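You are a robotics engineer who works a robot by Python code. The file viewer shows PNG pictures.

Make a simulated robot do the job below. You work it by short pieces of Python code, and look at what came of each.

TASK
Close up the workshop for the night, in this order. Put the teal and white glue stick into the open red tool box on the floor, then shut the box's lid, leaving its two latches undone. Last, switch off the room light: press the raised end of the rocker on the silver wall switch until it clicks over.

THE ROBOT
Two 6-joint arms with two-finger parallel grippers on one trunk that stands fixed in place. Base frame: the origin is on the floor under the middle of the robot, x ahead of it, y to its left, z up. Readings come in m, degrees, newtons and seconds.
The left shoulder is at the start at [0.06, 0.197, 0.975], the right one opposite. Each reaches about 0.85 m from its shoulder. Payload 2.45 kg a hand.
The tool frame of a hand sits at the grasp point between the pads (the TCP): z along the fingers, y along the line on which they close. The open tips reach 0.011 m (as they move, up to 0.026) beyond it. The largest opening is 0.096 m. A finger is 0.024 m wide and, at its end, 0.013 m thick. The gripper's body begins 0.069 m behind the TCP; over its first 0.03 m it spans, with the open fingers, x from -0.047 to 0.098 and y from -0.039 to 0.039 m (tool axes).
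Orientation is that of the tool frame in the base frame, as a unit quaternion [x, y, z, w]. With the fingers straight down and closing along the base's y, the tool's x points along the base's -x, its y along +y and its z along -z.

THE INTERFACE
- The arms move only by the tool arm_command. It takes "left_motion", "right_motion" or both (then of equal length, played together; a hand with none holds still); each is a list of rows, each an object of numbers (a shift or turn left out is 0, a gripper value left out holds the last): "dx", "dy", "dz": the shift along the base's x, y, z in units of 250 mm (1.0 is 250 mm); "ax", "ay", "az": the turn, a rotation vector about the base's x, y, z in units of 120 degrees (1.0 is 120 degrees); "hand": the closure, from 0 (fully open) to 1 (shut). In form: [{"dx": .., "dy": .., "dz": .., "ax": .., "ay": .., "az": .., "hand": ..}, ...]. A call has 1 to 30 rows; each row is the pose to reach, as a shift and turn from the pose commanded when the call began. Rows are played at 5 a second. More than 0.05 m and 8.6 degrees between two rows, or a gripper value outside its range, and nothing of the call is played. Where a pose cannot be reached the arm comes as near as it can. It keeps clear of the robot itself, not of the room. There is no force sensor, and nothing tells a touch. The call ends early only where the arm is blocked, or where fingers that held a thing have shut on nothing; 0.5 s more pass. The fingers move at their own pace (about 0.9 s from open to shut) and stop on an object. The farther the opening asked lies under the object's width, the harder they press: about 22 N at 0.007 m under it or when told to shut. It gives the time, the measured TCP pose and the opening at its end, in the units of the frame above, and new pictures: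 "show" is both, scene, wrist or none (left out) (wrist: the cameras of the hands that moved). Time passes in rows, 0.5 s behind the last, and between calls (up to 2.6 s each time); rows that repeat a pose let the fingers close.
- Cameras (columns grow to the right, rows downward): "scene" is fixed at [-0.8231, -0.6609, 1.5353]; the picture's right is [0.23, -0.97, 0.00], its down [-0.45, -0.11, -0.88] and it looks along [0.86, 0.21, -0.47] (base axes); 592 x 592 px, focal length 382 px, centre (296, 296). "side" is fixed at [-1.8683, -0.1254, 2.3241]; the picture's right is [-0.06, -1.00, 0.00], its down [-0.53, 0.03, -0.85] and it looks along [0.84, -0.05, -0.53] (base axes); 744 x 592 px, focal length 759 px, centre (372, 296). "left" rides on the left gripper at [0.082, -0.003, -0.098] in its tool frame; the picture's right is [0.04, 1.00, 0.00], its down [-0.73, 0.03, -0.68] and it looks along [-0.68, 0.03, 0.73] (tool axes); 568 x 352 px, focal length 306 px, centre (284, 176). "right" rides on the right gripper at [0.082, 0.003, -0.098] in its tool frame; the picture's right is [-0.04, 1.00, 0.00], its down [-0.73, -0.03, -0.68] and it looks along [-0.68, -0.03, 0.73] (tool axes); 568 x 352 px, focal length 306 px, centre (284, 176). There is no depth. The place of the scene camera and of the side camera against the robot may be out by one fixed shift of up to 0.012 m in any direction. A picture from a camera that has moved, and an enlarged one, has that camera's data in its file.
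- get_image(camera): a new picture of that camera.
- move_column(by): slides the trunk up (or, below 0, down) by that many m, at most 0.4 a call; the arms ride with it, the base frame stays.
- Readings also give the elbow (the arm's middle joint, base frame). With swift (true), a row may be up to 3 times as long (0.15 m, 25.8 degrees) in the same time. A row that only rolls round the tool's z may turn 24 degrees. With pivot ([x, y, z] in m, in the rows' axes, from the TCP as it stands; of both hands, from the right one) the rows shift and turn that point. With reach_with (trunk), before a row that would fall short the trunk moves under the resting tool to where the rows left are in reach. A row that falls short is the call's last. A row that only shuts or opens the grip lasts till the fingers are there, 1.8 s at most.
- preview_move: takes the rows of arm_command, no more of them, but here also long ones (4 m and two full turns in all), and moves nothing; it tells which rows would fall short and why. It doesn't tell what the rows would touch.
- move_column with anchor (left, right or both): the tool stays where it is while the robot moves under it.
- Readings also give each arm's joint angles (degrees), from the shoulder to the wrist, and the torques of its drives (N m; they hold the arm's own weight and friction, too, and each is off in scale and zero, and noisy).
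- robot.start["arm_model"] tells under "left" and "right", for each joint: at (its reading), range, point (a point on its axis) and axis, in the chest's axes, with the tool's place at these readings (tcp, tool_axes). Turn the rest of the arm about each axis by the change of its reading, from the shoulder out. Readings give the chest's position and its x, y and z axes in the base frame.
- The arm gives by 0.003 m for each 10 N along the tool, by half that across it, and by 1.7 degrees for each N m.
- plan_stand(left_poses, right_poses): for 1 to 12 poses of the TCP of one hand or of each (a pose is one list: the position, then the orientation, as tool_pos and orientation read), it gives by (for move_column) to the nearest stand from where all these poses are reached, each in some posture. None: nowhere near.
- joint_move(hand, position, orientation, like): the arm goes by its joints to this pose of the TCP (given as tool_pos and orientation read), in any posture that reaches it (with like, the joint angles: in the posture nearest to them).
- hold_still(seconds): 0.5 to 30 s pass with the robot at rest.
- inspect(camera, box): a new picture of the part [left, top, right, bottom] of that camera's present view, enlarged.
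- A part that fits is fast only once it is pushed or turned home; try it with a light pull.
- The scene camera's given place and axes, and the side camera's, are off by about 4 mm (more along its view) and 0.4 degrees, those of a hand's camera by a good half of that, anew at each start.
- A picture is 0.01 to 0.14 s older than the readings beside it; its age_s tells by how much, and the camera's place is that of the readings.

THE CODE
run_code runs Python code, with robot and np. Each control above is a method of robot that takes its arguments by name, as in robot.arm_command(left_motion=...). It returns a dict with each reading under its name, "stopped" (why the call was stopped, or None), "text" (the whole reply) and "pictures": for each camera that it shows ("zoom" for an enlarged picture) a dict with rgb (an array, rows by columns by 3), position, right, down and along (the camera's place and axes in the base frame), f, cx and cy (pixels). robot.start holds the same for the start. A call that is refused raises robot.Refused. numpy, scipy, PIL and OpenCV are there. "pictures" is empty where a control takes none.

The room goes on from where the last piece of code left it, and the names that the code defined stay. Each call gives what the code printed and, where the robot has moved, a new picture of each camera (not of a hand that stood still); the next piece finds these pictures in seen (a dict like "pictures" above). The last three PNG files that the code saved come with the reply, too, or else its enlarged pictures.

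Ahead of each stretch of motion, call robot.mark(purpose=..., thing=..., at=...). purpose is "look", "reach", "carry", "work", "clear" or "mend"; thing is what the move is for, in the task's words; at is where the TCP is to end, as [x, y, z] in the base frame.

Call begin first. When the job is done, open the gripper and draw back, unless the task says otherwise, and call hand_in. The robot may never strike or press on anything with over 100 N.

Request:
begin()

```text
The code runs in /workdir/runs/start0.
time: 0.0
left_tool_pos: [0.4148, 0.198, 1.2059]
left_orientation: [0.0, 1.0, 0.0, 0.0]
left_gripper_width: 0.0959
left_joint angles: [-23.8, 15.2, 0.0, 58.7, -20.0, 113.1, 17.1]
left_joint torques: [-3.77, -9.31, -0.9, -5.16, 0.02, -0.05, 0.0]
left_elbow: [0.1715, 0.2583, 1.2843]
right_tool_pos: [0.4147, -0.1976, 1.2074]
right_orientation: [0.0, 1.0, -0.001, 0.0]
right_gripper_width: 0.0961
right_joint angles: [-23.8, 15.3, 0.0, 58.4, -20.0, 113.3, 17.0]
right_joint torques: [-3.61, -7.67, 0.58, -4.7, -0.03, -0.13, -0.06]
right_elbow: [0.1717, -0.2575, 1.2868]
trunk travel left (down, up): [-0.45, 0.14]
chest position: [0.0002, 0.0001, 0.9745]
chest axes: [[1.0, 0.0, -0.0005], [0.0, 1.0, 0.0], [0.0005, 0.0, 1.0]]
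at 0 s; pictures: scene, right, left, side
```

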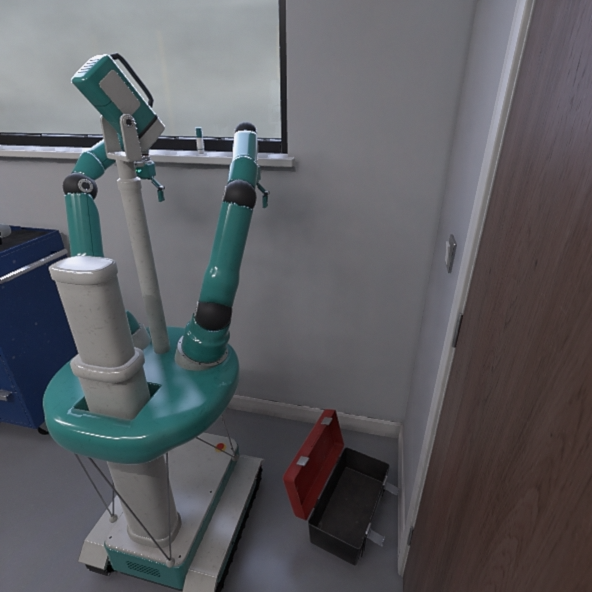

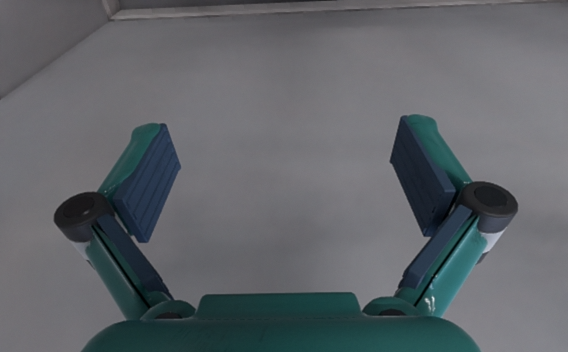

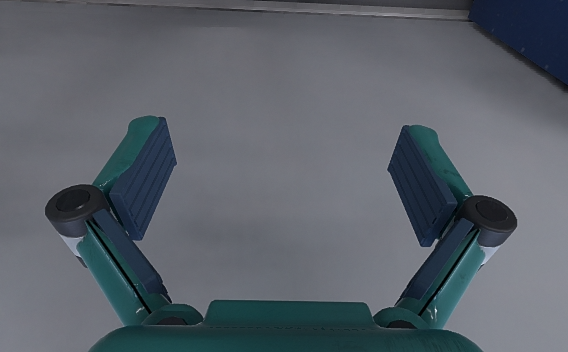

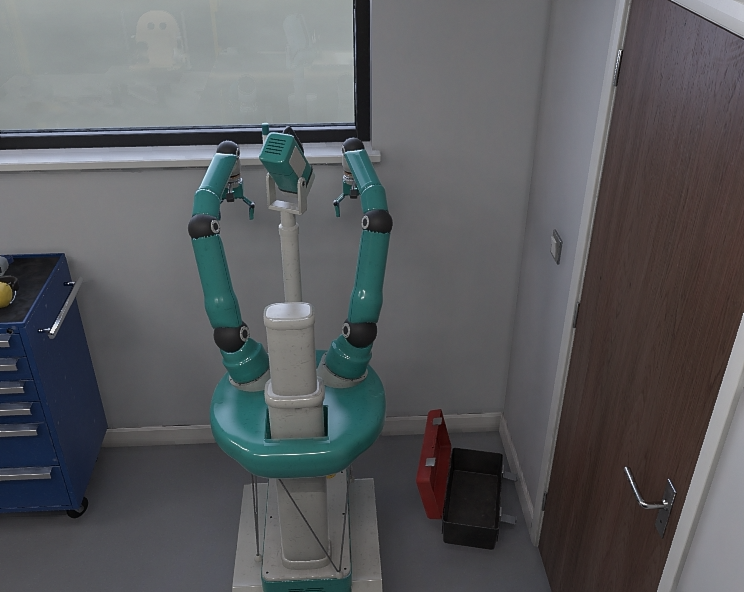

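```python
import json
from PIL import Image
print({k:v for k,v in robot.start.items() if k not in('pictures','text')})
for k,p in robot.start['pictures'].items():
    print(k,{a:b for a,b in p.items() if a!='rgb'})
Z={}
def zoom(cam,box,name):
    r=robot.inspect(camera=cam,box=box)
    p=r['pictures']['zoom']; Z[name]=p
    Image.fromarray(p['rgb']).save(name+'.png')
    print(name,p['rgb'].shape,{a:b for a,b in p.items() if a!='rgb'})
    return p
zoom('scene',[160,100,250,190],'g_scene')
zoom('side',[230,100,320,190],'g_side')
zoom('scene',[270,400,430,580],'b_scene')
```

```text
{'stopped': None, 'time': 0.0, 'left_tool_pos': [0.4148, 0.198, 1.2059], 'left_orientation': [0.0, 1.0, 0.0, 0.0], 'left_gripper_width': 0.0959, 'left_joint angles': [-23.8, 15.2, 0.0, 58.7, -20.0, 113.1, 17.1], 'left_joint torques': [-3.77, -9.31, -0.9, -5.16, 0.02, -0.05, 0.0], 'left_elbow': [0.1715, 0.2583, 1.2843], 'right_tool_pos': [0.4147, -0.1976, 1.2074], 'right_orientation': [0.0, 1.0, -0.001, 0.0], 'right_gripper_width': 0.0961, 'right_joint angles': [-23.8, 15.3, 0.0, 58.4, -20.0, 113.3, 17.0], 'right_joint torques': [-3.61, -7.67, 0.58, -4.7, -0.03, -0.13, -0.06], 'right_elbow': [0.1717, -0.2575, 1.2868], 'trunk travel left (down, up)': [-0.45, 0.14], 'chest position': [0.0002, 0.0001, 0.9745], 'chest axes': [[1.0, 0.0, -0.0005], [0.0, 1.0, 0.0], [0.0005, 0.0, 1.0]], 'arm_model': {'left': {'at': [-23.82, 15.2, 0.0, 58.75, -20.03, 113.09, 17.07], 'range': [[-129.0, 129.0], [-84.0, 118.0], [0.0, 0.0], [2.0, 147.0], [-164.0, 164.0], [-115.0, 115.0], [-172.0, 172.0]], 'point': [[0.0596, 0.143, -0.147], [0.0595, 0.1972, 0.0015], [0.0836, 0.2204, 0.0962], [0.171, 0.2585, 0.3132], [0.2422, 0.2493, 0.3798], [0.4127, 0.197, 0.4561], [0.4128, 0.1971, 0.3861]], 'axis': [[-0.0005, 0.3429, 0.9394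], [0.404, 0.8594, -0.3135], [0.0, 0.0, 0.0], [0.404, 0.8594, -0.3135], [-0.879, 0.2697, -0.3933], [0.2927, 0.9562, 0.0016], [-0.0016, -0.0011, 1.0]], 'slides': [False, False, False, False, False, False, False], 'tcp': [0.413, 0.1972, 0.2345], 'tool_axes': [[-1.0, -0.0009, -0.0016], [-0.0009, 1.0, 0.0011], [0.0016, 0.0011, -1.0]]}, 'right': {'at': [-23.79, 15.32, 0.0, 58.44, -19.96, 113.3, 16.97], 'range': [[-129.0, 129.0], [-84.0, 118.0], [0.0, 0.0], [2.0, 147.0], [-164.0, 164.0], [-115.0, 115.0], [-172.0, 172.0]], 'point': [[0.0596, -0.143, -0.147], [0.0595, -0.1972, 0.0015], [0.0838, -0.2204, 0.0962], [0.1716, -0.2582, 0.3131], [0.2427, -0.2492, 0.3798], [0.413, -0.1973, 0.4567], [0.413, -0.1972, 0.3867]], 'axis': [[0.0005, 0.3429, -0.9394], [-0.4036, 0.8595, 0.3136], [0.0, 0.0, 0.0], [-0.4036, 0.8595, 0.3136], [0.8783, 0.2679, 0.3961], [-0.2918, 0.9565, 0.0002], [0.0005, 0.0003, -1.0]], 'slides': [False, False, False, False, False, False, False], 'tcp': [0.4131, -0.1972, 0.2351], 'tool_axes': [[-1.0, 0.0, -0.0005], [0.0, 1.0, 0.0003], [0.0005, 0.0003, -1.0]]}}}
scene {'position': array([-0.8231, -0.6609,  1.5353]), 'right': array([ 0.232 , -0.9727,  0.    ]), 'down': array([-0.4537, -0.1082, -0.8845]), 'along': array([ 0.8604,  0.2052, -0.4665]), 'f': 382.4, 'cx': 296.0, 'cy': 296.0, 'age_s': 0.099}
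right {'position': array([ 0.3342, -0.1938,  1.3052]), 'right': array([0.0397, 0.9992, 0.001 ]), 'down': array([ 0.7327, -0.0297,  0.6799]), 'along': array([ 0.6794, -0.0262, -0.7333]), 'f': 306.5, 'cx': 284.0, 'cy': 176.0, 'age_s': 0.036}
left {'position': array([0.3326, 0.1946, 1.3038]), 'right': array([-0.0409,  0.9992,  0.0017]), 'down': array([0.7321, 0.0287, 0.6806]), 'along': array([ 0.68  ,  0.0291, -0.7326]), 'f': 306.5, 'cx': 284.0, 'cy': 176.0, 'age_s': 0.035}
side {'position': array([-1.8683, -0.1254,  2.3241]), 'right': array([-0.057 , -0.9984,  0.    ]), 'down': array([-0.5333,  0.0304, -0.8454]), 'along': array([ 0.844 , -0.0482, -0.5341]), 'f': 758.9, 'cx': 372.0, 'cy': 296.0, 'age_s': 0.055}
g_scene (592, 592, 3) {'position': array([-0.8231, -0.6609,  1.5353]), 'right': array([ 0.232 , -0.9727,  0.    ]), 'down': array([-0.4537, -0.1082, -0.8845]), 'along': array([ 0.8604,  0.2052, -0.4665]), 'f': 2515.4, 'cx': 894.6, 'cy': 1289.2, 'age_s': 0.099}
g_side (592, 744, 3) {'position': array([-1.8683, -0.1254,  2.3241]), 'right': array([-0.057 , -0.9984,  0.    ]), 'down': array([-0.5333,  0.0304, -0.8454]), 'along': array([ 0.844 , -0.0482, -0.5341]), 'f': 4992.2, 'cx': 1010.0, 'cy': 1289.2, 'age_s': 0.055}
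b_scene (592, 592, 3) {'position': array([-0.8231, -0.6609,  1.5353]), 'right': array([ 0.232 , -0.9727,  0.    ]), 'down': array([-0.4537, -0.1082, -0.8845]), 'along': array([ 0.8604,  0.2052, -0.4665]), 'f': 1257.7, 'cx': 118.4, 'cy': -342.0, 'age_s': 0.099}
at 0 s; pictures: g_scene.png, g_side.png, b_scene.png
```

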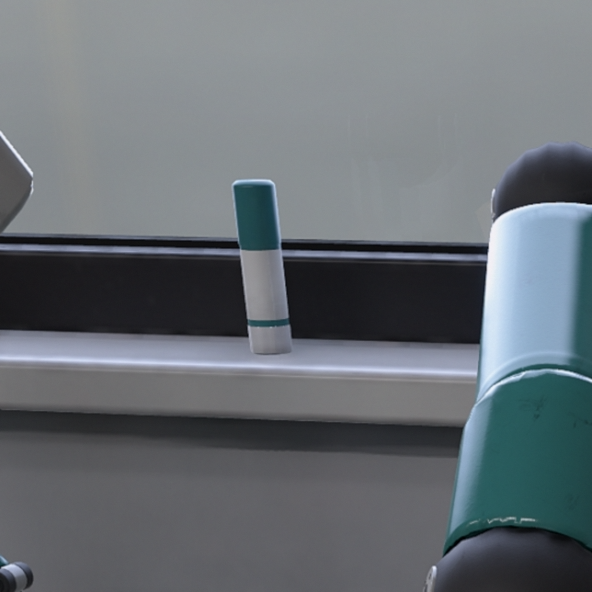

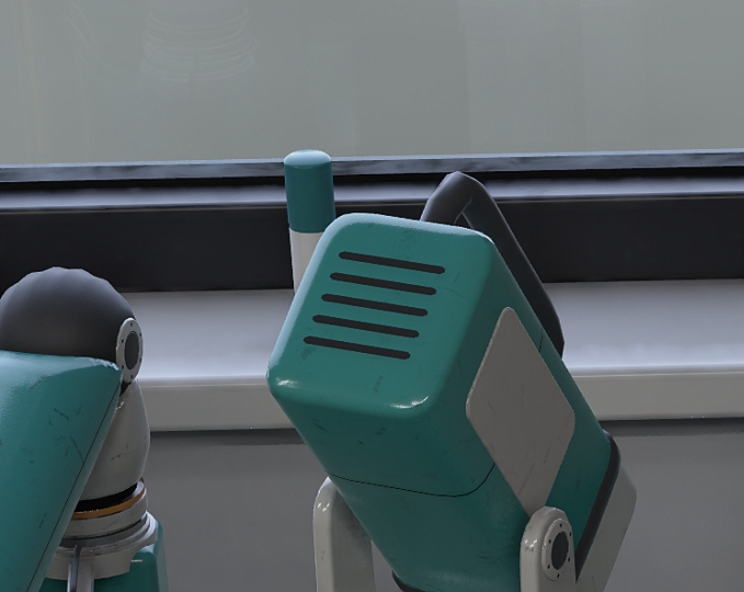

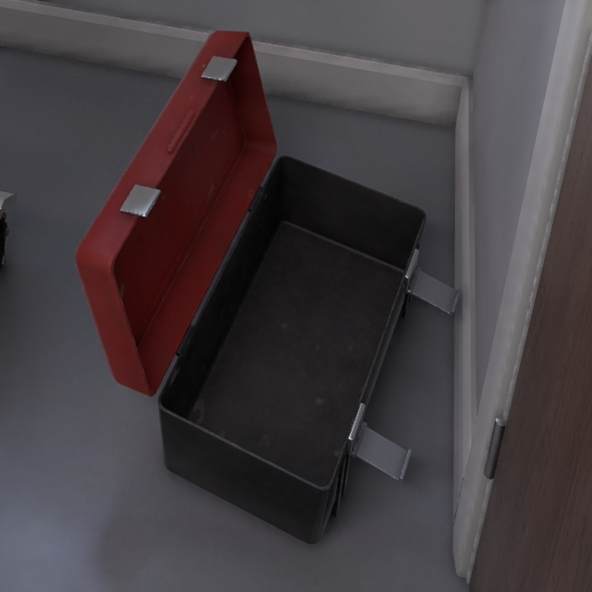

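```python
zoom('side',[390,400,550,560],'b_side')
zoom('scene',[420,222,484,286],'s_scene')
zoom('side',[525,215,589,279],'s_side')
```

```text
b_side (592, 744, 3) {'position': array([-1.8683, -0.1254,  2.3241]), 'right': array([-0.057 , -0.9984,  0.    ]), 'down': array([-0.5333,  0.0304, -0.8454]), 'along': array([ 0.844 , -0.0482, -0.5341]), 'f': 2808.1, 'cx': 9.4, 'cy': -384.8, 'age_s': 0.055}
s_scene (592, 592, 3) {'position': array([-0.8231, -0.6609,  1.5353]), 'right': array([ 0.232 , -0.9727,  0.    ]), 'down': array([-0.4537, -0.1082, -0.8845]), 'along': array([ 0.8604,  0.2052, -0.4665]), 'f': 3537.2, 'cx': -1147.0, 'cy': 684.5, 'age_s': 0.099}
s_side (592, 744, 3) {'position': array([-1.8683, -0.1254,  2.3241]), 'right': array([-0.057 , -0.9984,  0.    ]), 'down': array([-0.5333,  0.0304, -0.8454]), 'along': array([ 0.844 , -0.0482, -0.5341]), 'f': 7020.2, 'cx': -1339.2, 'cy': 749.2, 'age_s': 0.055}
at 0 s; pictures: b_side.png, s_scene.png, s_side.png
```

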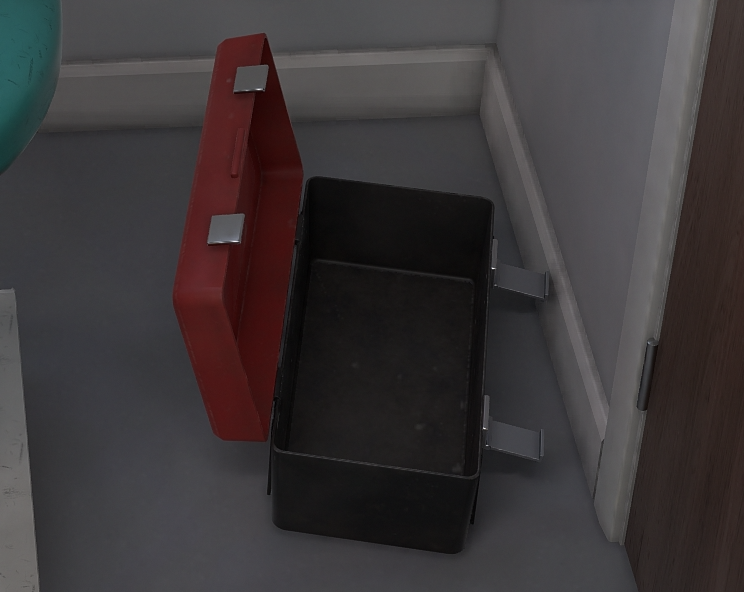

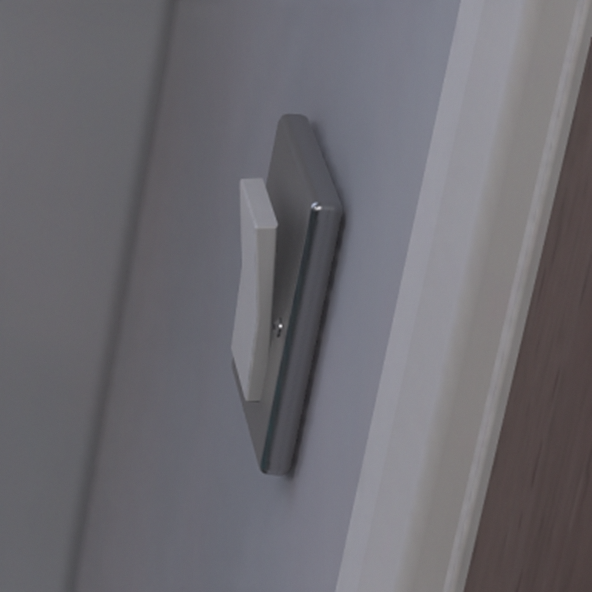

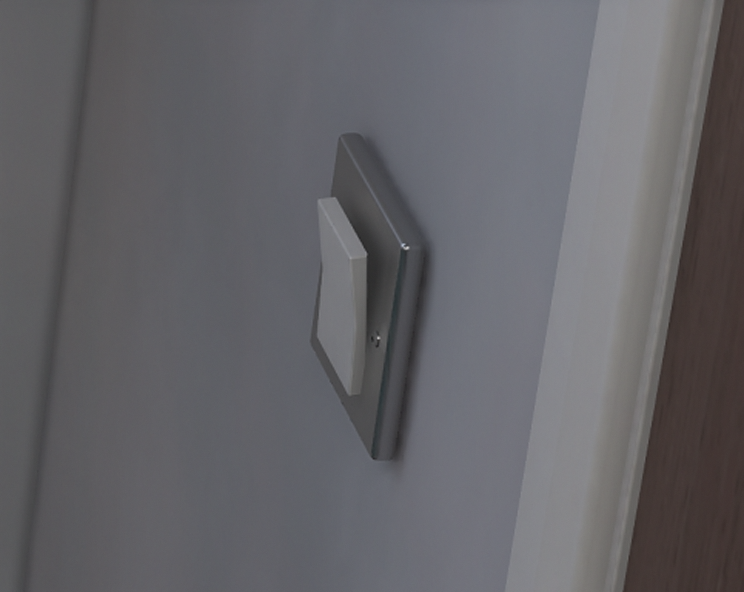

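```python
np.set_printoptions(precision=4,suppress=True)
def ray(p,u,v):
    d=np.array(p['along'])+np.array(p['right'])*(u-p['cx'])/p['f']+np.array(p['down'])*(v-p['cy'])/p['f']
    return np.array(p['position']),d/np.linalg.norm(d)
def tri(*obs):
    A=np.zeros((3,3));b=np.zeros(3);rs=[]
    for p,u,v in obs:
        if isinstance(p,str):p=Z[p]
        o,d=ray(p,u,v);M=np.eye(3)-np.outer(d,d);A+=M;b+=M@o;rs.append((o,M))
    x=np.linalg.solve(A,b)
    return x,[round(float(np.linalg.norm(M@(x-o))),4) for o,M in rs]
def plane(p,u,v,n,c):
    if isinstance(p,str):p=Z[p]
    o,d=ray(p,u,v);n=np.array(n,float);return o+d*(c-o@n)/(d@n)
def proj(p,x):
    if isinstance(p,str):p=Z[p]
    d=np.array(x)-p['position'];z=d@p['along']
    return np.array([p['cx']+p['f']*(d@p['right'])/z,p['cy']+p['f']*(d@p['down'])/z])
print('glue top',tri(('g_scene',253,182),('g_side',307.5,157)))
print('glue capedge front',tri(('g_scene',261,250),('g_side',311,233)))
for n,a,b in [('rim near hinge',(160,403),(274,449)),('rim near front',(329,488),(478,477)),('rim far front',(426,211),(493,200)),('rim far hinge',(281,156),(309,177)),
 ('floor near front',(316,543),(461,553)),('floor near hinge',(166,466),(275,527)),
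 ('lid catch near',(141,200),(226,229)),('lid catch far',(220,68),(251,79)),
 ('lid near rim corner',(111,264),(222,294)),('lid near top corner',(78,256),(174,292)),('lid far rim corner',(248,33),(266,34)),('lid far top corner',(214,32),(220,42)),
 ('lid near back top',(119,383),(217,438)),('lid near back rim',(153,394),(267,441)),
 ('latch near tip',(406,464),(542,443)),('latch far tip',(455,301),(547,285)),('inner far hinge',(284,222),(314,261)),('inner far front',(405,272),(473,280))]:
    print(n,*tri(('b_scene',*a),('b_side',*b)))
for n,a,b in [('rock top far',(241,180),(318,200)),('rock top near',(256,228),(351,259)),('rock bot near',(247,401),(350,395)),('plate top near',(316,207),(405,246)),('screw',(278,327),(376,339)),('plate top far',(284,115),(340,135)),('plate bot near',(264,473),(374,459))]:
    print(n,*tri(('s_scene',*a),('s_side',*b)))
print('floor corner',plane('b_side',481,114,[0,0,1],0),plane('b_scene',455,127,[0,0,1],0))
print('floor door',plane('b_side',608,541,[0,0,1],0),plane('b_scene',457,575,[0,0,1],0))
print('floor back',plane('b_side',50,132,[0,0,1],0),plane('b_scene',2,47,[0,0,1],0))
```

```text
glue top (array([0.7008, 0.1008, 1.4189]), [0.0013, 0.0013])
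glue capedge front (array([0.6991, 0.1009, 1.3793]), [0.0006, 0.0006])
rim near hinge [ 0.0386 -0.5021  0.118 ] [0.0044, 0.0044]
rim near front [-0.016  -0.6967  0.1284] [0.0044, 0.0044]
rim far front [ 0.3692 -0.7909  0.1208] [0.0052, 0.0052]
rim far hinge [ 0.4203 -0.5943  0.1152] [0.0064, 0.0064]
floor near front [-0.0112 -0.691   0.0109] [0.0043, 0.0043]
floor near hinge [ 0.0392 -0.5103 -0.0004] [0.0056, 0.0056]
lid catch near [ 0.1384 -0.4568  0.3234] [0.0043, 0.0043]
lid catch far [ 0.366  -0.5113  0.314 ] [0.0045, 0.0045]
lid near rim corner [ 0.0509 -0.4427  0.3241] [0.0048, 0.0048]
lid near top corner [ 0.0669 -0.4002  0.3086] [0.0082, 0.0082]
lid far rim corner [ 0.4394 -0.5373  0.3112] [0.005, 0.005]
lid far top corner [ 0.4529 -0.4898  0.29  ] [0.0054, 0.0054]
lid near back top [ 0.0556 -0.4489  0.1145] [0.0074, 0.0074]
lid near back rim [ 0.0388 -0.4941  0.1306] [0.0038, 0.0038]
latch near tip [ 0.0443 -0.7771  0.1027] [0.0052, 0.0052]
latch far tip [ 0.2619 -0.8304  0.0983] [0.0052, 0.0052]
inner far hinge [ 0.4124 -0.6064 -0.007 ] [0.0064, 0.0064]
inner far front [ 0.3515 -0.7748  0.0171] [0.0054, 0.0054]
rock top far [ 0.3097 -0.8403  1.1558] [0.0002, 0.0002]
rock top near [ 0.2644 -0.8401  1.1562] [0.0001, 0.0001]
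rock bot near [ 0.2701 -0.8486  1.0979] [0.0003, 0.0003]
plate top near [ 0.2474 -0.8528  1.1701] [0.0001, 0.0001]
screw [ 0.2575 -0.8509  1.1277] [0.0, 0.0]
plate top far [ 0.3308 -0.8523  1.1708] [0.0007, 0.0007]
plate bot near [ 0.2522 -0.8546  1.0817] [0.0003, 0.0003]
floor corner [ 0.6441 -0.8403  0.    ] [ 0.6292 -0.845  -0.    ]
floor door [ 0.0075 -0.8431  0.    ] [-0.0052 -0.8482  0.    ]
floor back [ 0.6423 -0.3176  0.    ] [ 0.6262 -0.1179  0.    ]
at 0 s; pictures: none, as the robot has not moved
```

```python
from scipy.spatial.transform import Rotation as Rot, Slerp
from scipy.optimize import least_squares
zoom('scene',[255,130,315,190],'sill_scene')
zoom('side',[340,120,400,180],'sill_side')
zoom('side',[310,160,390,240],'rh_side')
print('glue bottom',plane('g_scene',271,350,[1,0,0],0.701))
print('dia',41/2515.4*((np.array([0.7,0.1,1.38])-Z['g_scene']['position'])@Z['g_scene']['along']), 47/4992*((np.array([0.7,0.1,1.4])-Z['g_side']['position'])@Z['g_side']['along']))
M=robot.start['arm_model']['right']
AT=np.array(M['at']);PT=np.array(M['point']);AX=np.array(M['axis']);RG=np.array(M['range'])
IDX=[0,1,3,4,5,6]
def fk(q,h=0.9745):
    R=np.eye(3);t=np.zeros(3);pts=[]
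    for i in range(7):
        pts.append(R@PT[i]+t)
        if i==2: continue
        Ri=Rot.from_rotvec(AX[i]/np.linalg.norm(AX[i])*np.radians(q[i]-AT[i])).as_matrix()
        t=t+R@(PT[i]-Ri@PT[i]);R=R@Ri
    o=np.array([0,0,h])
    return R@np.array(M['tcp'])+t+o, R@np.array(M['tool_axes']).T, np.array(pts)+o
def ik(p,R,h,q0):
    def f(x):
        q=np.zeros(7);q[IDX]=x
        pp,RR,_=fk(q,h)
        return np.r_[(pp-p),0.3*Rot.from_matrix(RR@R.T).as_rotvec()]
    x0=np.clip(np.array(q0,float)[IDX],RG[IDX,0]+.01,RG[IDX,1]-.01)
    s=least_squares(f,x0,bounds=(RG[IDX,0],RG[IDX,1]),x_scale=50)
    q=np.zeros(7);q[IDX]=s.x
    return q,np.linalg.norm(s.fun)
def allik(p,R,h,n=25):
    rng=np.random.default_rng(0);out=[]
    for i in range(n):
        q,e=ik(np.array(p),R,h,rng.uniform(RG[:,0],RG[:,1]))
        if e<1e-3 and not any(np.abs(q-o).max()<2 for o in out): out.append(q)
    return out
def frame(z,x):
    z=np.array(z,float);z/=np.linalg.norm(z);x=np.array(x,float);x=x-z*(x@z);x/=np.linalg.norm(x)
    return np.c_[x,np.cross(z,x),z]
print(fk(AT)[:2])
```

```text
sill_scene (592, 592, 3) {'position': array([-0.8231, -0.6609,  1.5353]), 'right': array([ 0.232 , -0.9727,  0.    ]), 'down': array([-0.4537, -0.1082, -0.8845]), 'along': array([ 0.8604,  0.2052, -0.4665]), 'f': 3773.0, 'cx': 404.5, 'cy': 1637.9, 'age_s': 0.099}
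sill_side (592, 744, 3) {'position': array([-1.8683, -0.1254,  2.3241]), 'right': array([-0.057 , -0.9984,  0.    ]), 'down': array([-0.5333,  0.0304, -0.8454]), 'along': array([ 0.844 , -0.0482, -0.5341]), 'f': 7488.3, 'cx': 391.7, 'cy': 1736.5, 'age_s': 0.055}
rh_side (592, 744, 3) {'position': array([-1.8683, -0.1254,  2.3241]), 'right': array([-0.057 , -0.9984,  0.    ]), 'down': array([-0.5333,  0.0304, -0.8454]), 'along': array([ 0.844 , -0.0482, -0.5341]), 'f': 5616.2, 'cx': 534.8, 'cy': 1006.4, 'age_s': 0.055}
glue bottom [0.701  0.1021 1.3217]
dia 0.02508604363918263 0.024953146696714744
(array([ 0.4131, -0.1972,  1.2096]), array([[-1.    ,  0.    ,  0.0005],
       [ 0.    ,  1.    ,  0.0003],
       [-0.0005,  0.0003, -1.    ]]))
at 0 s; pictures: sill_scene.png, sill_side.png, rh_side.png
```

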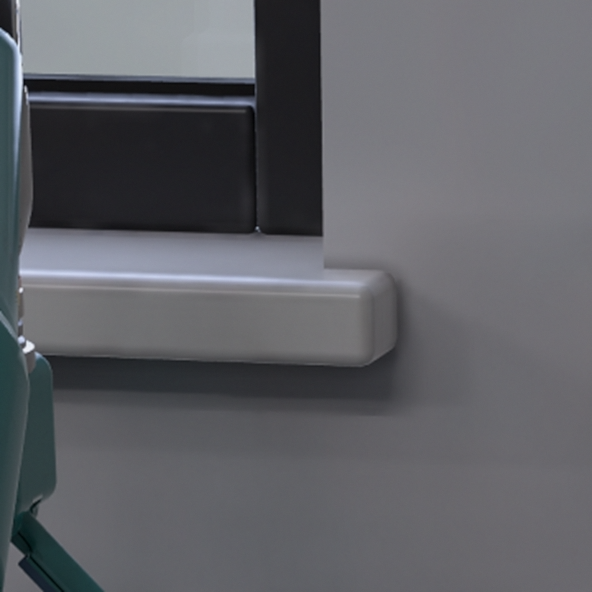

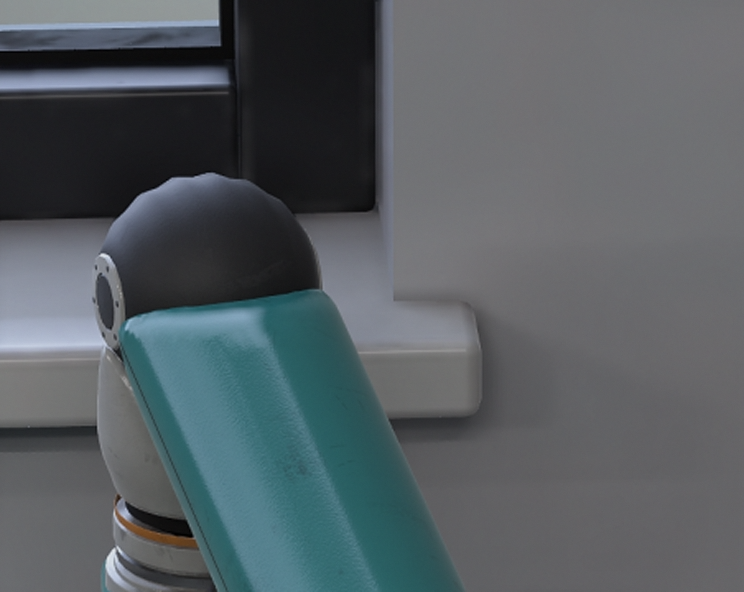

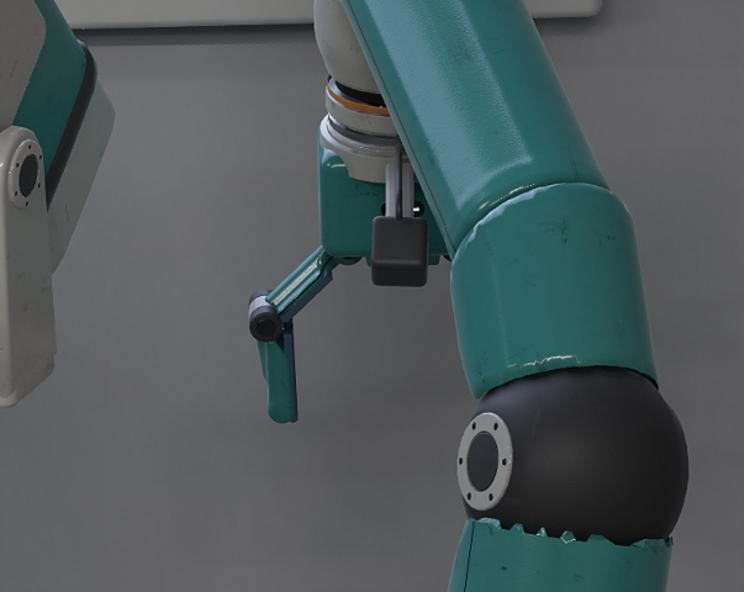

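```python
print('wall/sill',tri(('sill_scene',324,268),('sill_side',393,301)))
print('sill front corner',tri(('sill_scene',368,290),('sill_side',477,351)))
print('sill front bot',tri(('sill_scene',367,365),('sill_side',477,415)))
print('glass corner',tri(('sill_scene',255,78),('sill_side',219,18)))
print('frame foot',plane('sill_side',376,211,[0,0,1],1.32))
# check of side camera against right hand's left finger tip
print(proj('rh_side',[0.4147,-0.1976+0.048+0.0065,1.2074-0.011]), proj('rh_side',[0.4147-0.012,-0.1976+0.048+0.0065,1.2074-0.011]))
G=np.array([0.703,0.101,1.375])
for h in (0.9745,1.05,1.11):
  for yaw in (0,25):
    for pitch in (0,15):
      z=[np.cos(np.radians(yaw))*np.cos(np.radians(pitch)),np.sin(np.radians(yaw))*np.cos(np.radians(pitch)),-np.sin(np.radians(pitch))]
      for up in (1,-1):
        s=allik(G,frame(z,[0,0,up]),h,10)
        print(h,yaw,pitch,up,[np.round(q[IDX]).tolist() for q in s])
```

```text
wall/sill (array([ 0.679 , -0.2709,  1.3219]), [0.0008, 0.0008])
sill front corner (array([ 0.636 , -0.2987,  1.3201]), [0.0, 0.0])
sill front bot (array([ 0.6392, -0.2983,  1.2933]), [0.0014, 0.0014])
glass corner (array([ 0.8058, -0.2116,  1.3806]), [0.0044, 0.0044])
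frame foot [ 0.7753 -0.2705  1.32  ]
[285.159  418.8003] [285.6802 430.7018]
0.9745 0 0 1 []
0.9745 0 0 -1 []
0.9745 0 15 1 []
0.9745 0 15 -1 []
0.9745 25 0 1 []
0.9745 25 0 -1 []
0.9745 25 15 1 []
0.9745 25 15 -1 []
1.05 0 0 1 [[-43.0, 53.0, 38.0, -91.0, 43.0, -108.0], [-43.0, 53.0, 38.0, 89.0, -43.0, 72.0]]
1.05 0 0 -1 [[-43.0, 53.0, 38.0, -91.0, 43.0, 72.0], [-43.0, 53.0, 38.0, 89.0, -43.0, -108.0]]
1.05 0 15 1 []
1.05 0 15 -1 []
1.05 25 0 1 [[-34.0, 42.0, 54.0, 105.0, -11.0, 58.0], [-34.0, 42.0, 54.0, -75.0, 11.0, -122.0]]
1.05 25 0 -1 [[-34.0, 42.0, 54.0, -75.0, 11.0, 58.0], [-34.0, 42.0, 54.0, 105.0, -11.0, -122.0]]
1.05 25 15 1 [[-36.0, 57.0, 13.0, 158.0, -46.0, 3.0]]
1.05 25 15 -1 [[-36.0, 57.0, 13.0, -22.0, 46.0, 3.0]]
1.11 0 0 1 [[-41.0, 50.0, 57.0, -108.0, 44.0, -86.0], [-41.0, 50.0, 57.0, 72.0, -44.0, 94.0]]
1.11 0 0 -1 [[-41.0, 50.0, 57.0, -108.0, 44.0, 94.0], [-41.0, 50.0, 57.0, 72.0, -44.0, -86.0]]
1.11 0 15 1 [[-42.0, 55.0, 34.0, -71.0, 49.0, -124.0], [-42.0, 55.0, 34.0, 109.0, -49.0, 56.0]]
1.11 0 15 -1 [[-42.0, 55.0, 34.0, -71.0, 49.0, 56.0], [-42.0, 55.0, 34.0, 109.0, -49.0, -124.0]]
1.11 25 0 1 [[-33.0, 40.0, 68.0, 42.0, -13.0, 122.0], [-33.0, 40.0, 68.0, -138.0, 13.0, -59.0]]
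1.11 25 0 -1 [[-33.0, 40.0, 68.0, -138.0, 13.0, 121.0], [-33.0, 40.0, 68.0, 42.0, -13.0, -58.0]]
1.11 25 15 1 [[-34.0, 44.0, 51.0, 141.0, -23.0, 23.0], [-34.0, 44.0, 51.0, -39.0, 23.0, -157.0]]
1.11 25 15 -1 [[-34.0, 43.0, 51.0, -39.0, 23.0, 23.0], [-34.0, 43.0, 51.0, 141.0, -23.0, -157.0]]
at 0 s; pictures: none, as the robot has not moved
```

```python
def sph(yaw,pitch):
    y,p=np.radians([yaw,pitch]);return np.array([np.cos(y)*np.cos(p),np.sin(y)*np.cos(p),-np.sin(p)])
def quat(R): return Rot.from_matrix(R).as_quat().tolist()
Rg=frame(sph(25,20),[0,0,-1]); S=np.array([0.702,0.101,1.374]); Pg=S-0.010*Rg[:,2]
pr=lambda s:[np.round(q[IDX]).tolist() for q in s]
print('grasp',pr(allik(Pg,Rg,1.10)))
print('pre',pr(allik(Pg-0.08*Rg[:,2],Rg,1.10)))
u=np.array([0.971,-0.238,0]);v=np.array([0.238,0.971,0]);ez=np.array([0,0,1.]);c=np.array([0.203,-0.646,0])
for sg in (1,-1):
    Rp=frame(sg*u*np.sin(np.radians(20))-ez*np.cos(np.radians(20)),sg*u)
    s=allik(c+ez*0.03,Rp,0.525);print('place',sg,pr(s),[fk(q,0.525)[2][[3,5]] for q in s[:1]])
H0=np.array([0.039,-0.502,0.12])
for tilt in (0,15,30):
  for ang in (106,80,50,25,8):
    a=np.radians(ang);r=-v*np.cos(a)+ez*np.sin(a);n=v*np.sin(a)+ez*np.cos(a)
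    p=H0+0.16*r+0.025*n
    R=frame(u*np.cos(np.radians(tilt))-ez*np.sin(np.radians(tilt)),r)
    print('lid',tilt,ang,p,pr(allik(p,R,0.525,10)))
for xx in ([0,0,-1],[0,0,1],[1,0,0],[-1,0,0]):
    print('sw',xx,pr(allik([0.287,-0.81,1.147],frame([0,-1,0],xx),0.925,10)))
```

```text
grasp [[-35.0, 45.0, 43.0, -30.0, 35.0, 13.0], [-35.0, 45.0, 43.0, 150.0, -35.0, -167.0]]
pre [[-38.0, 29.0, 65.0, -38.0, 31.0, 23.0], [-38.0, 29.0, 65.0, 142.0, -31.0, -157.0]]
place 1 [[82.0, 67.0, 79.0, -110.0, -17.0, -137.0], [82.0, 67.0, 80.0, 70.0, 17.0, 43.0]] [array([[ 0.1038, -0.5304,  0.5074],
       [ 0.1295, -0.6281,  0.2383]])]
place -1 [[68.0, 77.0, 51.0, -32.0, 50.0, -30.0], [68.0, 77.0, 51.0, 148.0, -50.0, 150.0]] [array([[ 0.1847, -0.502 ,  0.4571],
       [ 0.2765, -0.6641,  0.2383]])]
lid 0 106 [ 0.0552 -0.4358  0.2669] []
lid 0 80 [ 0.0382 -0.5051  0.2819] []
lid 0 50 [ 0.0191 -0.5833  0.2586] [[122.0, 66.0, 87.0, -105.0, -103.0, -134.0]]
lid 0 25 [ 0.007  -0.6325  0.2103] [[120.0, 78.0, 64.0, -100.0, -104.0, -97.0]]
lid 0 8 [ 0.0021 -0.6525  0.167 ] [[119.0, 90.0, 42.0, -97.0, -105.0, -70.0]]
lid 15 106 [ 0.0552 -0.4358  0.2669] []
lid 15 80 [ 0.0382 -0.5051  0.2819] []
lid 15 50 [ 0.0191 -0.5833  0.2586] [[123.0, 56.0, 96.0, -107.0, -88.0, -133.0]]
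lid 15 25 [ 0.007  -0.6325  0.2103] [[120.0, 67.0, 77.0, -105.0, -89.0, -99.0]]
lid 15 8 [ 0.0021 -0.6525  0.167 ] [[119.0, 77.0, 61.0, -104.0, -90.0, -76.0]]
lid 30 106 [ 0.0552 -0.4358  0.2669] []
lid 30 80 [ 0.0382 -0.5051  0.2819] []
lid 30 50 [ 0.0191 -0.5833  0.2586] [[121.0, 47.0, 104.0, -108.0, -73.0, -127.0], [121.0, 47.0, 104.0, 72.0, 73.0, 53.0]]
lid 30 25 [ 0.007  -0.6325  0.2103] [[119.0, 57.0, 87.0, -108.0, -74.0, -96.0]]
lid 30 8 [ 0.0021 -0.6525  0.167 ] [[117.0, 66.0, 74.0, -108.0, -75.0, -77.0]]
sw [0, 0, -1] [[52.0, 8.0, 86.0, -124.0, 44.0, 119.0], [52.0, 8.0, 86.0, 56.0, -44.0, -61.0]]
sw [0, 0, 1] [[52.0, 8.0, 86.0, 56.0, -44.0, 119.0], [52.0, 8.0, 86.0, -124.0, 44.0, -61.0]]
sw [1, 0, 0] [[52.0, 8.0, 86.0, -124.0, 44.0, -151.0], [52.0, 8.0, 86.0, 56.0, -44.0, 29.0]]
sw [-1, 0, 0] [[52.0, 8.0, 86.0, -124.0, 44.0, 29.0], [52.0, 8.0, 86.0, 56.0, -44.0, -151.0]]
at 0 s; pictures: none, as the robot has not moved
```

```python
ST={}
def upd(r):
    ST['r']=r;ST['p']=np.array(r['right_tool_pos']);ST['R']=Rot.from_quat(r['right_orientation']).as_matrix()
    ST['q']=np.array(r['right_joint angles']);ST['h']=r['chest position'][2]
    print('t',r['time'],'stopped',r['stopped'],'p',ST['p'],'quat',r['right_orientation'],'w',r['right_gripper_width'],'\n  q',ST['q'][IDX],'tau',r['right_joint torques'],'h',ST['h'],'elbow',r['right_elbow'])
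    return r
upd(robot.start)
def rows(poses,p0=None,R0=None):
    p0=ST['p'] if p0 is None else p0;R0=ST['R'] if R0 is None else R0
    out=[]
    for P in poses:
        d=(P[0]-p0)/0.25;a=np.degrees(Rot.from_matrix(P[1]@R0.T).as_rotvec())/120
        r=dict(dx=d[0],dy=d[1],dz=d[2],ax=a[0],ay=a[1],az=a[2])
        if len(P)>2 and P[2] is not None:r['hand']=P[2]
        out.append({k:float(x) for k,x in r.items()})
    return out
def ease(n,a=0.25):
    t=np.linspace(0,1,401);w=np.minimum(1,np.minimum(t,1-t)/a+0.15);s=np.r_[0,np.cumsum((w[1:]+w[:-1])/2)];s/=s[-1]
    return np.interp(np.arange(1,n+1)/n,t,s)
def line(p0,R0,p1,R1,n,hand=None,s=None):
    rv=Rot.from_matrix(R1@R0.T).as_rotvec()
    return [(p0+(p1-p0)*t,Rot.from_rotvec(rv*t).as_matrix()@R0,hand) for t in (ease(n) if s is None else s)]
def check(poses,p0=None,R0=None,q0=None,h=None,show=True):
    p=ST['p'] if p0 is None else p0;R=ST['R'] if R0 is None else R0;q=ST['q'] if q0 is None else q0;h=ST['h'] if h is None else h
    qs=[]
    for i,P in enumerate(poses):
        q,e=ik(P[0],P[1],h,q);qs.append(q)
        if show:print(i,P[0],'step %.3f %.1f'%(np.linalg.norm(P[0]-p),np.degrees(Rot.from_matrix(P[1]@R.T).magnitude())),np.round(q[IDX]),'err %.4f'%e)
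        p,R=P[:2]
    return qs
Ppre=Pg-0.075*Rg[:,2]
robot.mark(purpose='reach',thing='teal and white glue stick',at=Pg.tolist())
upd(robot.move_column(by=0.125))
path=line(ST['p'],ST['R'],Ppre,Rg,12,hand=0.3)
check(path)
print(robot.preview_move(right_motion=rows(path))['text'])
```

```text
t 0.0 stopped None p [ 0.4147 -0.1976  1.2074] quat [0.0, 1.0, -0.001, 0.0] w 0.0961 
  q [-23.8  15.3  58.4 -20.  113.3  17. ] tau [-3.61, -7.67, 0.58, -4.7, -0.03, -0.13, -0.06] h 0.9745 elbow [0.1717, -0.2575, 1.2868]
t 2.1 stopped None p [ 0.4149 -0.1971  1.3315] quat [0.0, 1.0, -0.001, -0.001] w 0.0961 
  q [-23.7  15.3  58.4 -20.  113.3  16.9] tau [-4.22, -7.61, 0.67, -5.11, -0.1, 0.03, -0.09] h 1.0983 elbow [0.1733, -0.2591, 1.4123]
0 [ 0.4218 -0.1886  1.3338] step 0.011 2.4 [-25.  16.  58. -20. 111.  17.] err 0.0000
1 [ 0.436  -0.1711  1.3385] step 0.023 4.9 [-27.  16.  58. -20. 107.  17.] err 0.0000
2 [ 0.4567 -0.1456  1.3454] step 0.034 7.1 [-29.  17.  58. -21. 101.  18.] err 0.0000
3 [ 0.4786 -0.1187  1.3527] step 0.035 7.5 [-32.  18.  58. -22.  93.  18.] err 0.0000
4 [ 0.5004 -0.0918  1.36  ] step 0.035 7.5 [-34.  18.  59. -23.  85.  18.] err 0.0000
5 [ 0.5223 -0.0649  1.3673] step 0.035 7.5 [-35.  19.  61. -25.  77.  19.] err 0.0000
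6 [ 0.5441 -0.038   1.3746] step 0.035 7.5 [-36.  20.  62. -26.  68.  19.] err 0.0000
7 [ 0.5659 -0.0112  1.3818] step 0.035 7.5 [-37.  22.  63. -28.  59.  19.] err 0.0000
8 [0.5878 0.0157 1.3891] step 0.035 7.5 [-38.  24.  64. -31.  49.  20.] err 0.0000
9 [0.6085 0.0413 1.396 ] step 0.034 7.1 [-38.  26.  64. -34.  40.  21.] err 0.0000
10 [0.6227 0.0587 1.4008] step 0.023 4.9 [-38.  28.  64. -36.  35.  22.] err 0.0000
11 [0.6296 0.0672 1.4031] step 0.011 2.4 [-38.  30.  63. -37.  32.  23.] err 0.0000
every row is in reach
at 2 s; pictures: scene, right, left, side
```

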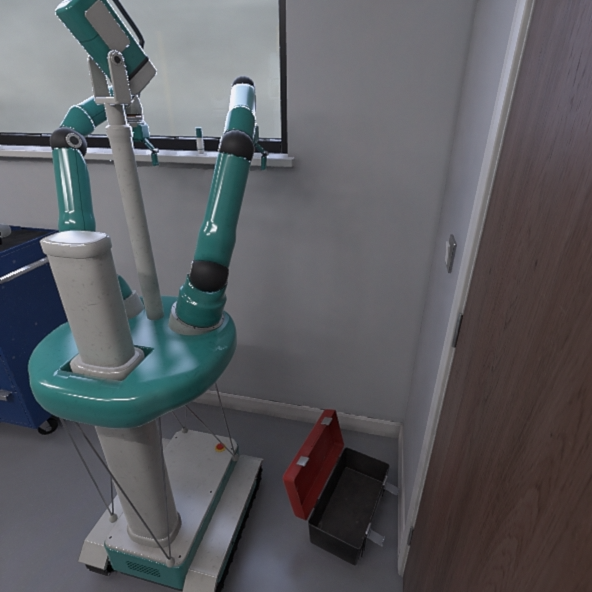

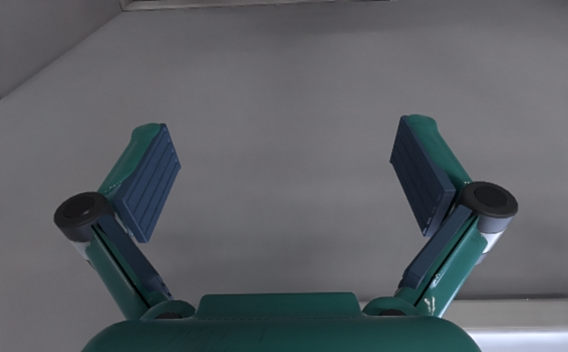

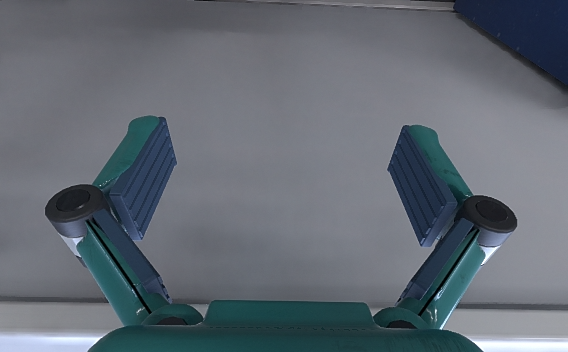

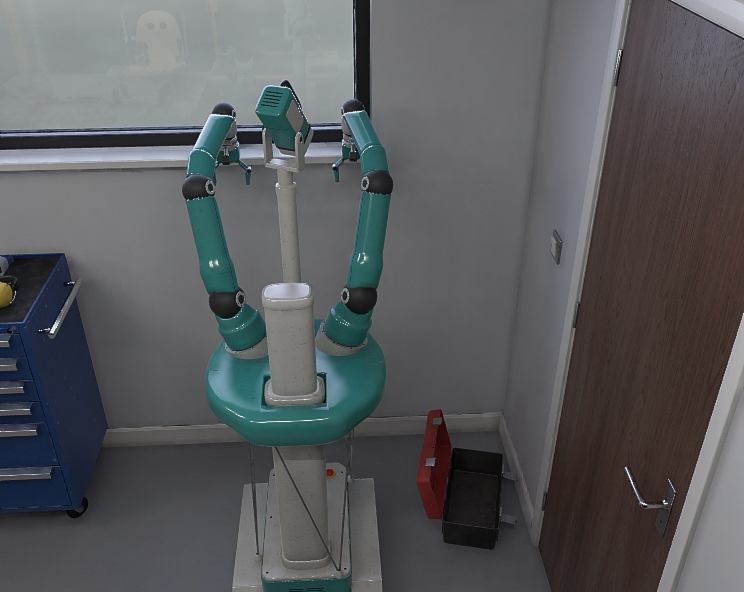

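```python
r=upd(robot.arm_command(right_motion=rows(path),show='wrist'))
Z['pre']=r['pictures']['right']
print(Ppre,[proj('pre',[0.702,0.101,z]) for z in (1.321,1.379,1.419)])
Image.fromarray(Z['pre']['rgb']).resize((1136,704),Image.LANCZOS).save('pre.png')
```

```text
t 4.9 stopped None p [0.6269 0.07   1.4024] quat [-0.177, 0.799, 0.124, 0.56] w 0.0665 
  q [-38.2  29.1  63.8 -38.2  31.6  23.4] tau [-4.73, -12.55, 0.69, -7.17, -0.44, -1.59, -0.07] h 1.0983 elbow [0.2113, -0.1802, 1.4007]
[0.6296 0.0672 1.4031] [array([277.3339, -25.7787]), array([281.6077,  82.9482]), array([284.0159, 144.2149])]
at 5 s; pictures: scene, right, side, pre.png
```

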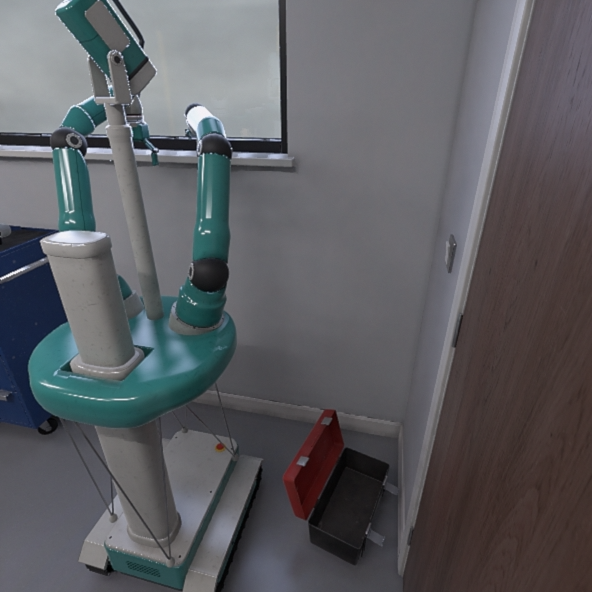

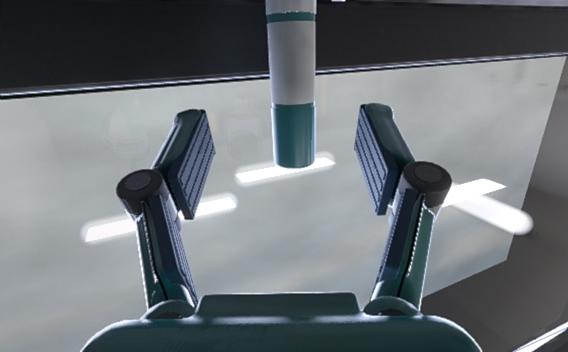

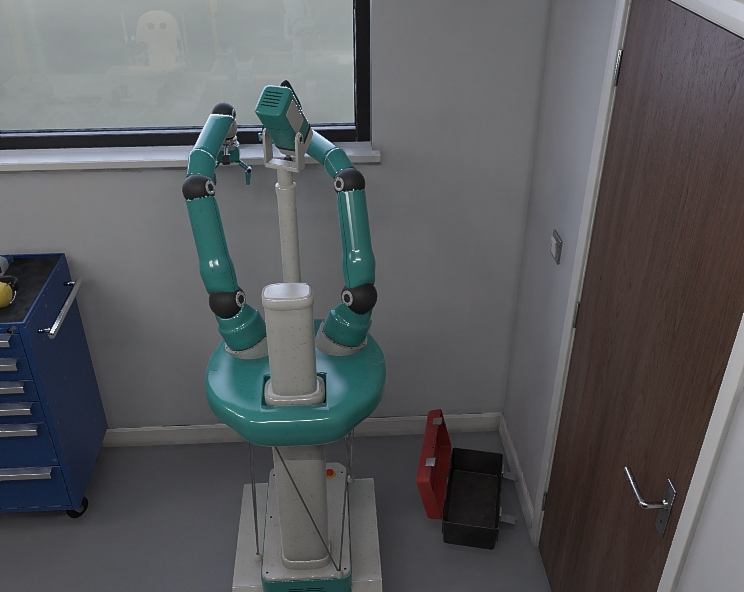

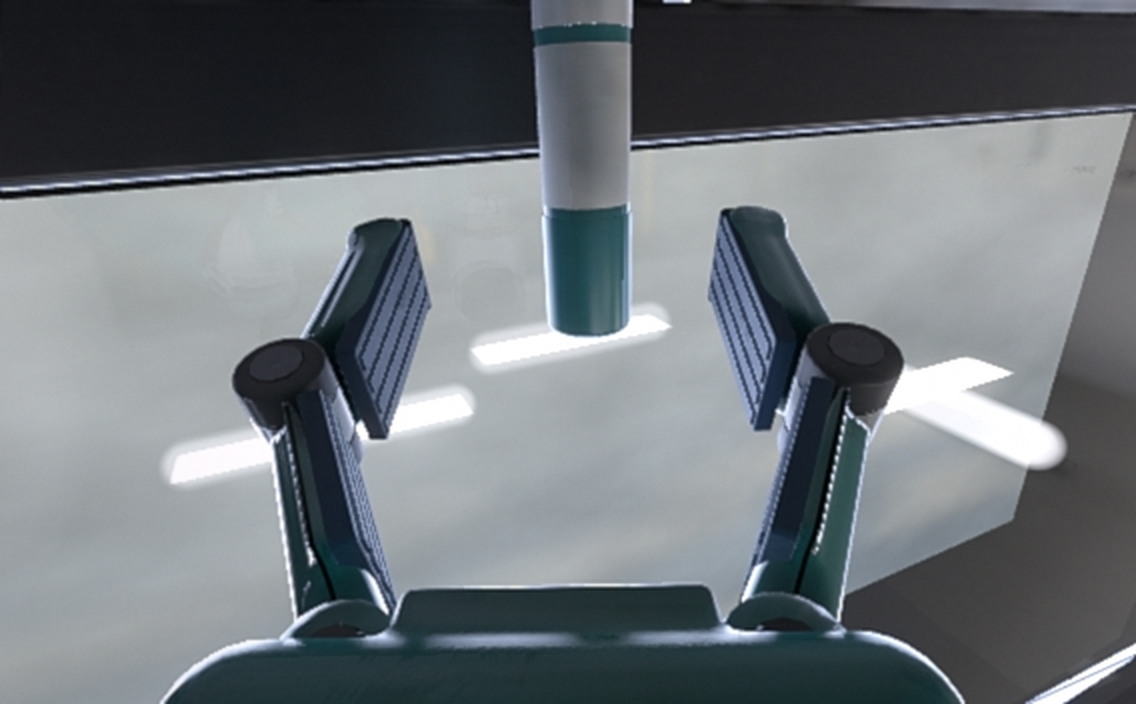

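```python
P=Z['pre'];print({a:b for a,b in P.items() if a!='rgb'})
for n,a,b in [('ring',(291.5,16.5),(268,323)),('capedge',(294,104.5),(261,250)),('top',(295,167.5),(253,185))]:
    print(n,tri(('pre',*a),('g_scene',*b)),plane('g_scene',*b,[1,0,0],0.69),[plane('pre',*a,[1,0,0],x) for x in (0.68,0.69)])
o,d=ray(P,294,101);print('by width',o+d/(d@P['along'])*0.025*306.5/44.5)
print(tri(('pre',294,104.5),('g_side',311,233)))
```

```text
{'position': array([0.5189, 0.0207, 1.3582]), 'right': array([-0.4118,  0.9105,  0.0378]), 'down': array([-0.3394, -0.1918,  0.9209]), 'along': array([0.8457, 0.3663, 0.388 ]), 'f': 306.5, 'cx': 284.0, 'cy': 176.0, 'age_s': 0.05}
ring (array([0.6516, 0.0811, 1.3451]), [0.0036, 0.0036]) [0.69   0.0966 1.339 ] [array([0.68  , 0.0984, 1.3438]), array([0.69  , 0.1033, 1.3429])]
capedge (array([0.6569, 0.0834, 1.3841]), [0.0036, 0.0036]) [0.69   0.096  1.3807] [array([0.68  , 0.0986, 1.389 ]), array([0.69  , 0.1034, 1.3909])]
top (array([0.6615, 0.0858, 1.4192]), [0.0031, 0.0031]) [0.69   0.0966 1.417 ] [array([0.68  , 0.0982, 1.4279]), array([0.69  , 0.103 , 1.4323])]
by width [0.6765 0.097  1.3864]
(array([0.6769, 0.0982, 1.3878]), [0.0013, 0.0013])
at 5 s; pictures: none, as the robot has not moved
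```

```python
S=np.array([0.678,0.0977,1.375]);Pg=S-0.010*Rg[:,2]
robot.mark(purpose='reach',thing='teal and white glue stick',at=Pg.tolist())
path=line(ST['p'],ST['R'],Pg,Rg,5,hand=0.3)+[(Pg,Rg,1.0)]
r=upd(robot.arm_command(right_motion=rows(path),show='wrist'))
Z['gr']=r['pictures']['right'];print(Pg)
Image.fromarray(Z['gr']['rgb']).resize((1136,704),Image.LANCZOS).save('gr.png')
```

```text
t 7.7 stopped None p [0.6713 0.0909 1.3793] quat [-0.177, 0.799, 0.125, 0.561] w 0.0242 
  q [-36.3  38.9  52.6 -34.4  31.7  19. ] tau [-5.61, -14.29, 0.64, -7.0, -0.23, -1.45, -0.13] h 1.0983 elbow [0.2507, -0.1484, 1.3722]
[0.6695 0.0937 1.3784]
at 8 s; pictures: scene, right, side, gr.png
```

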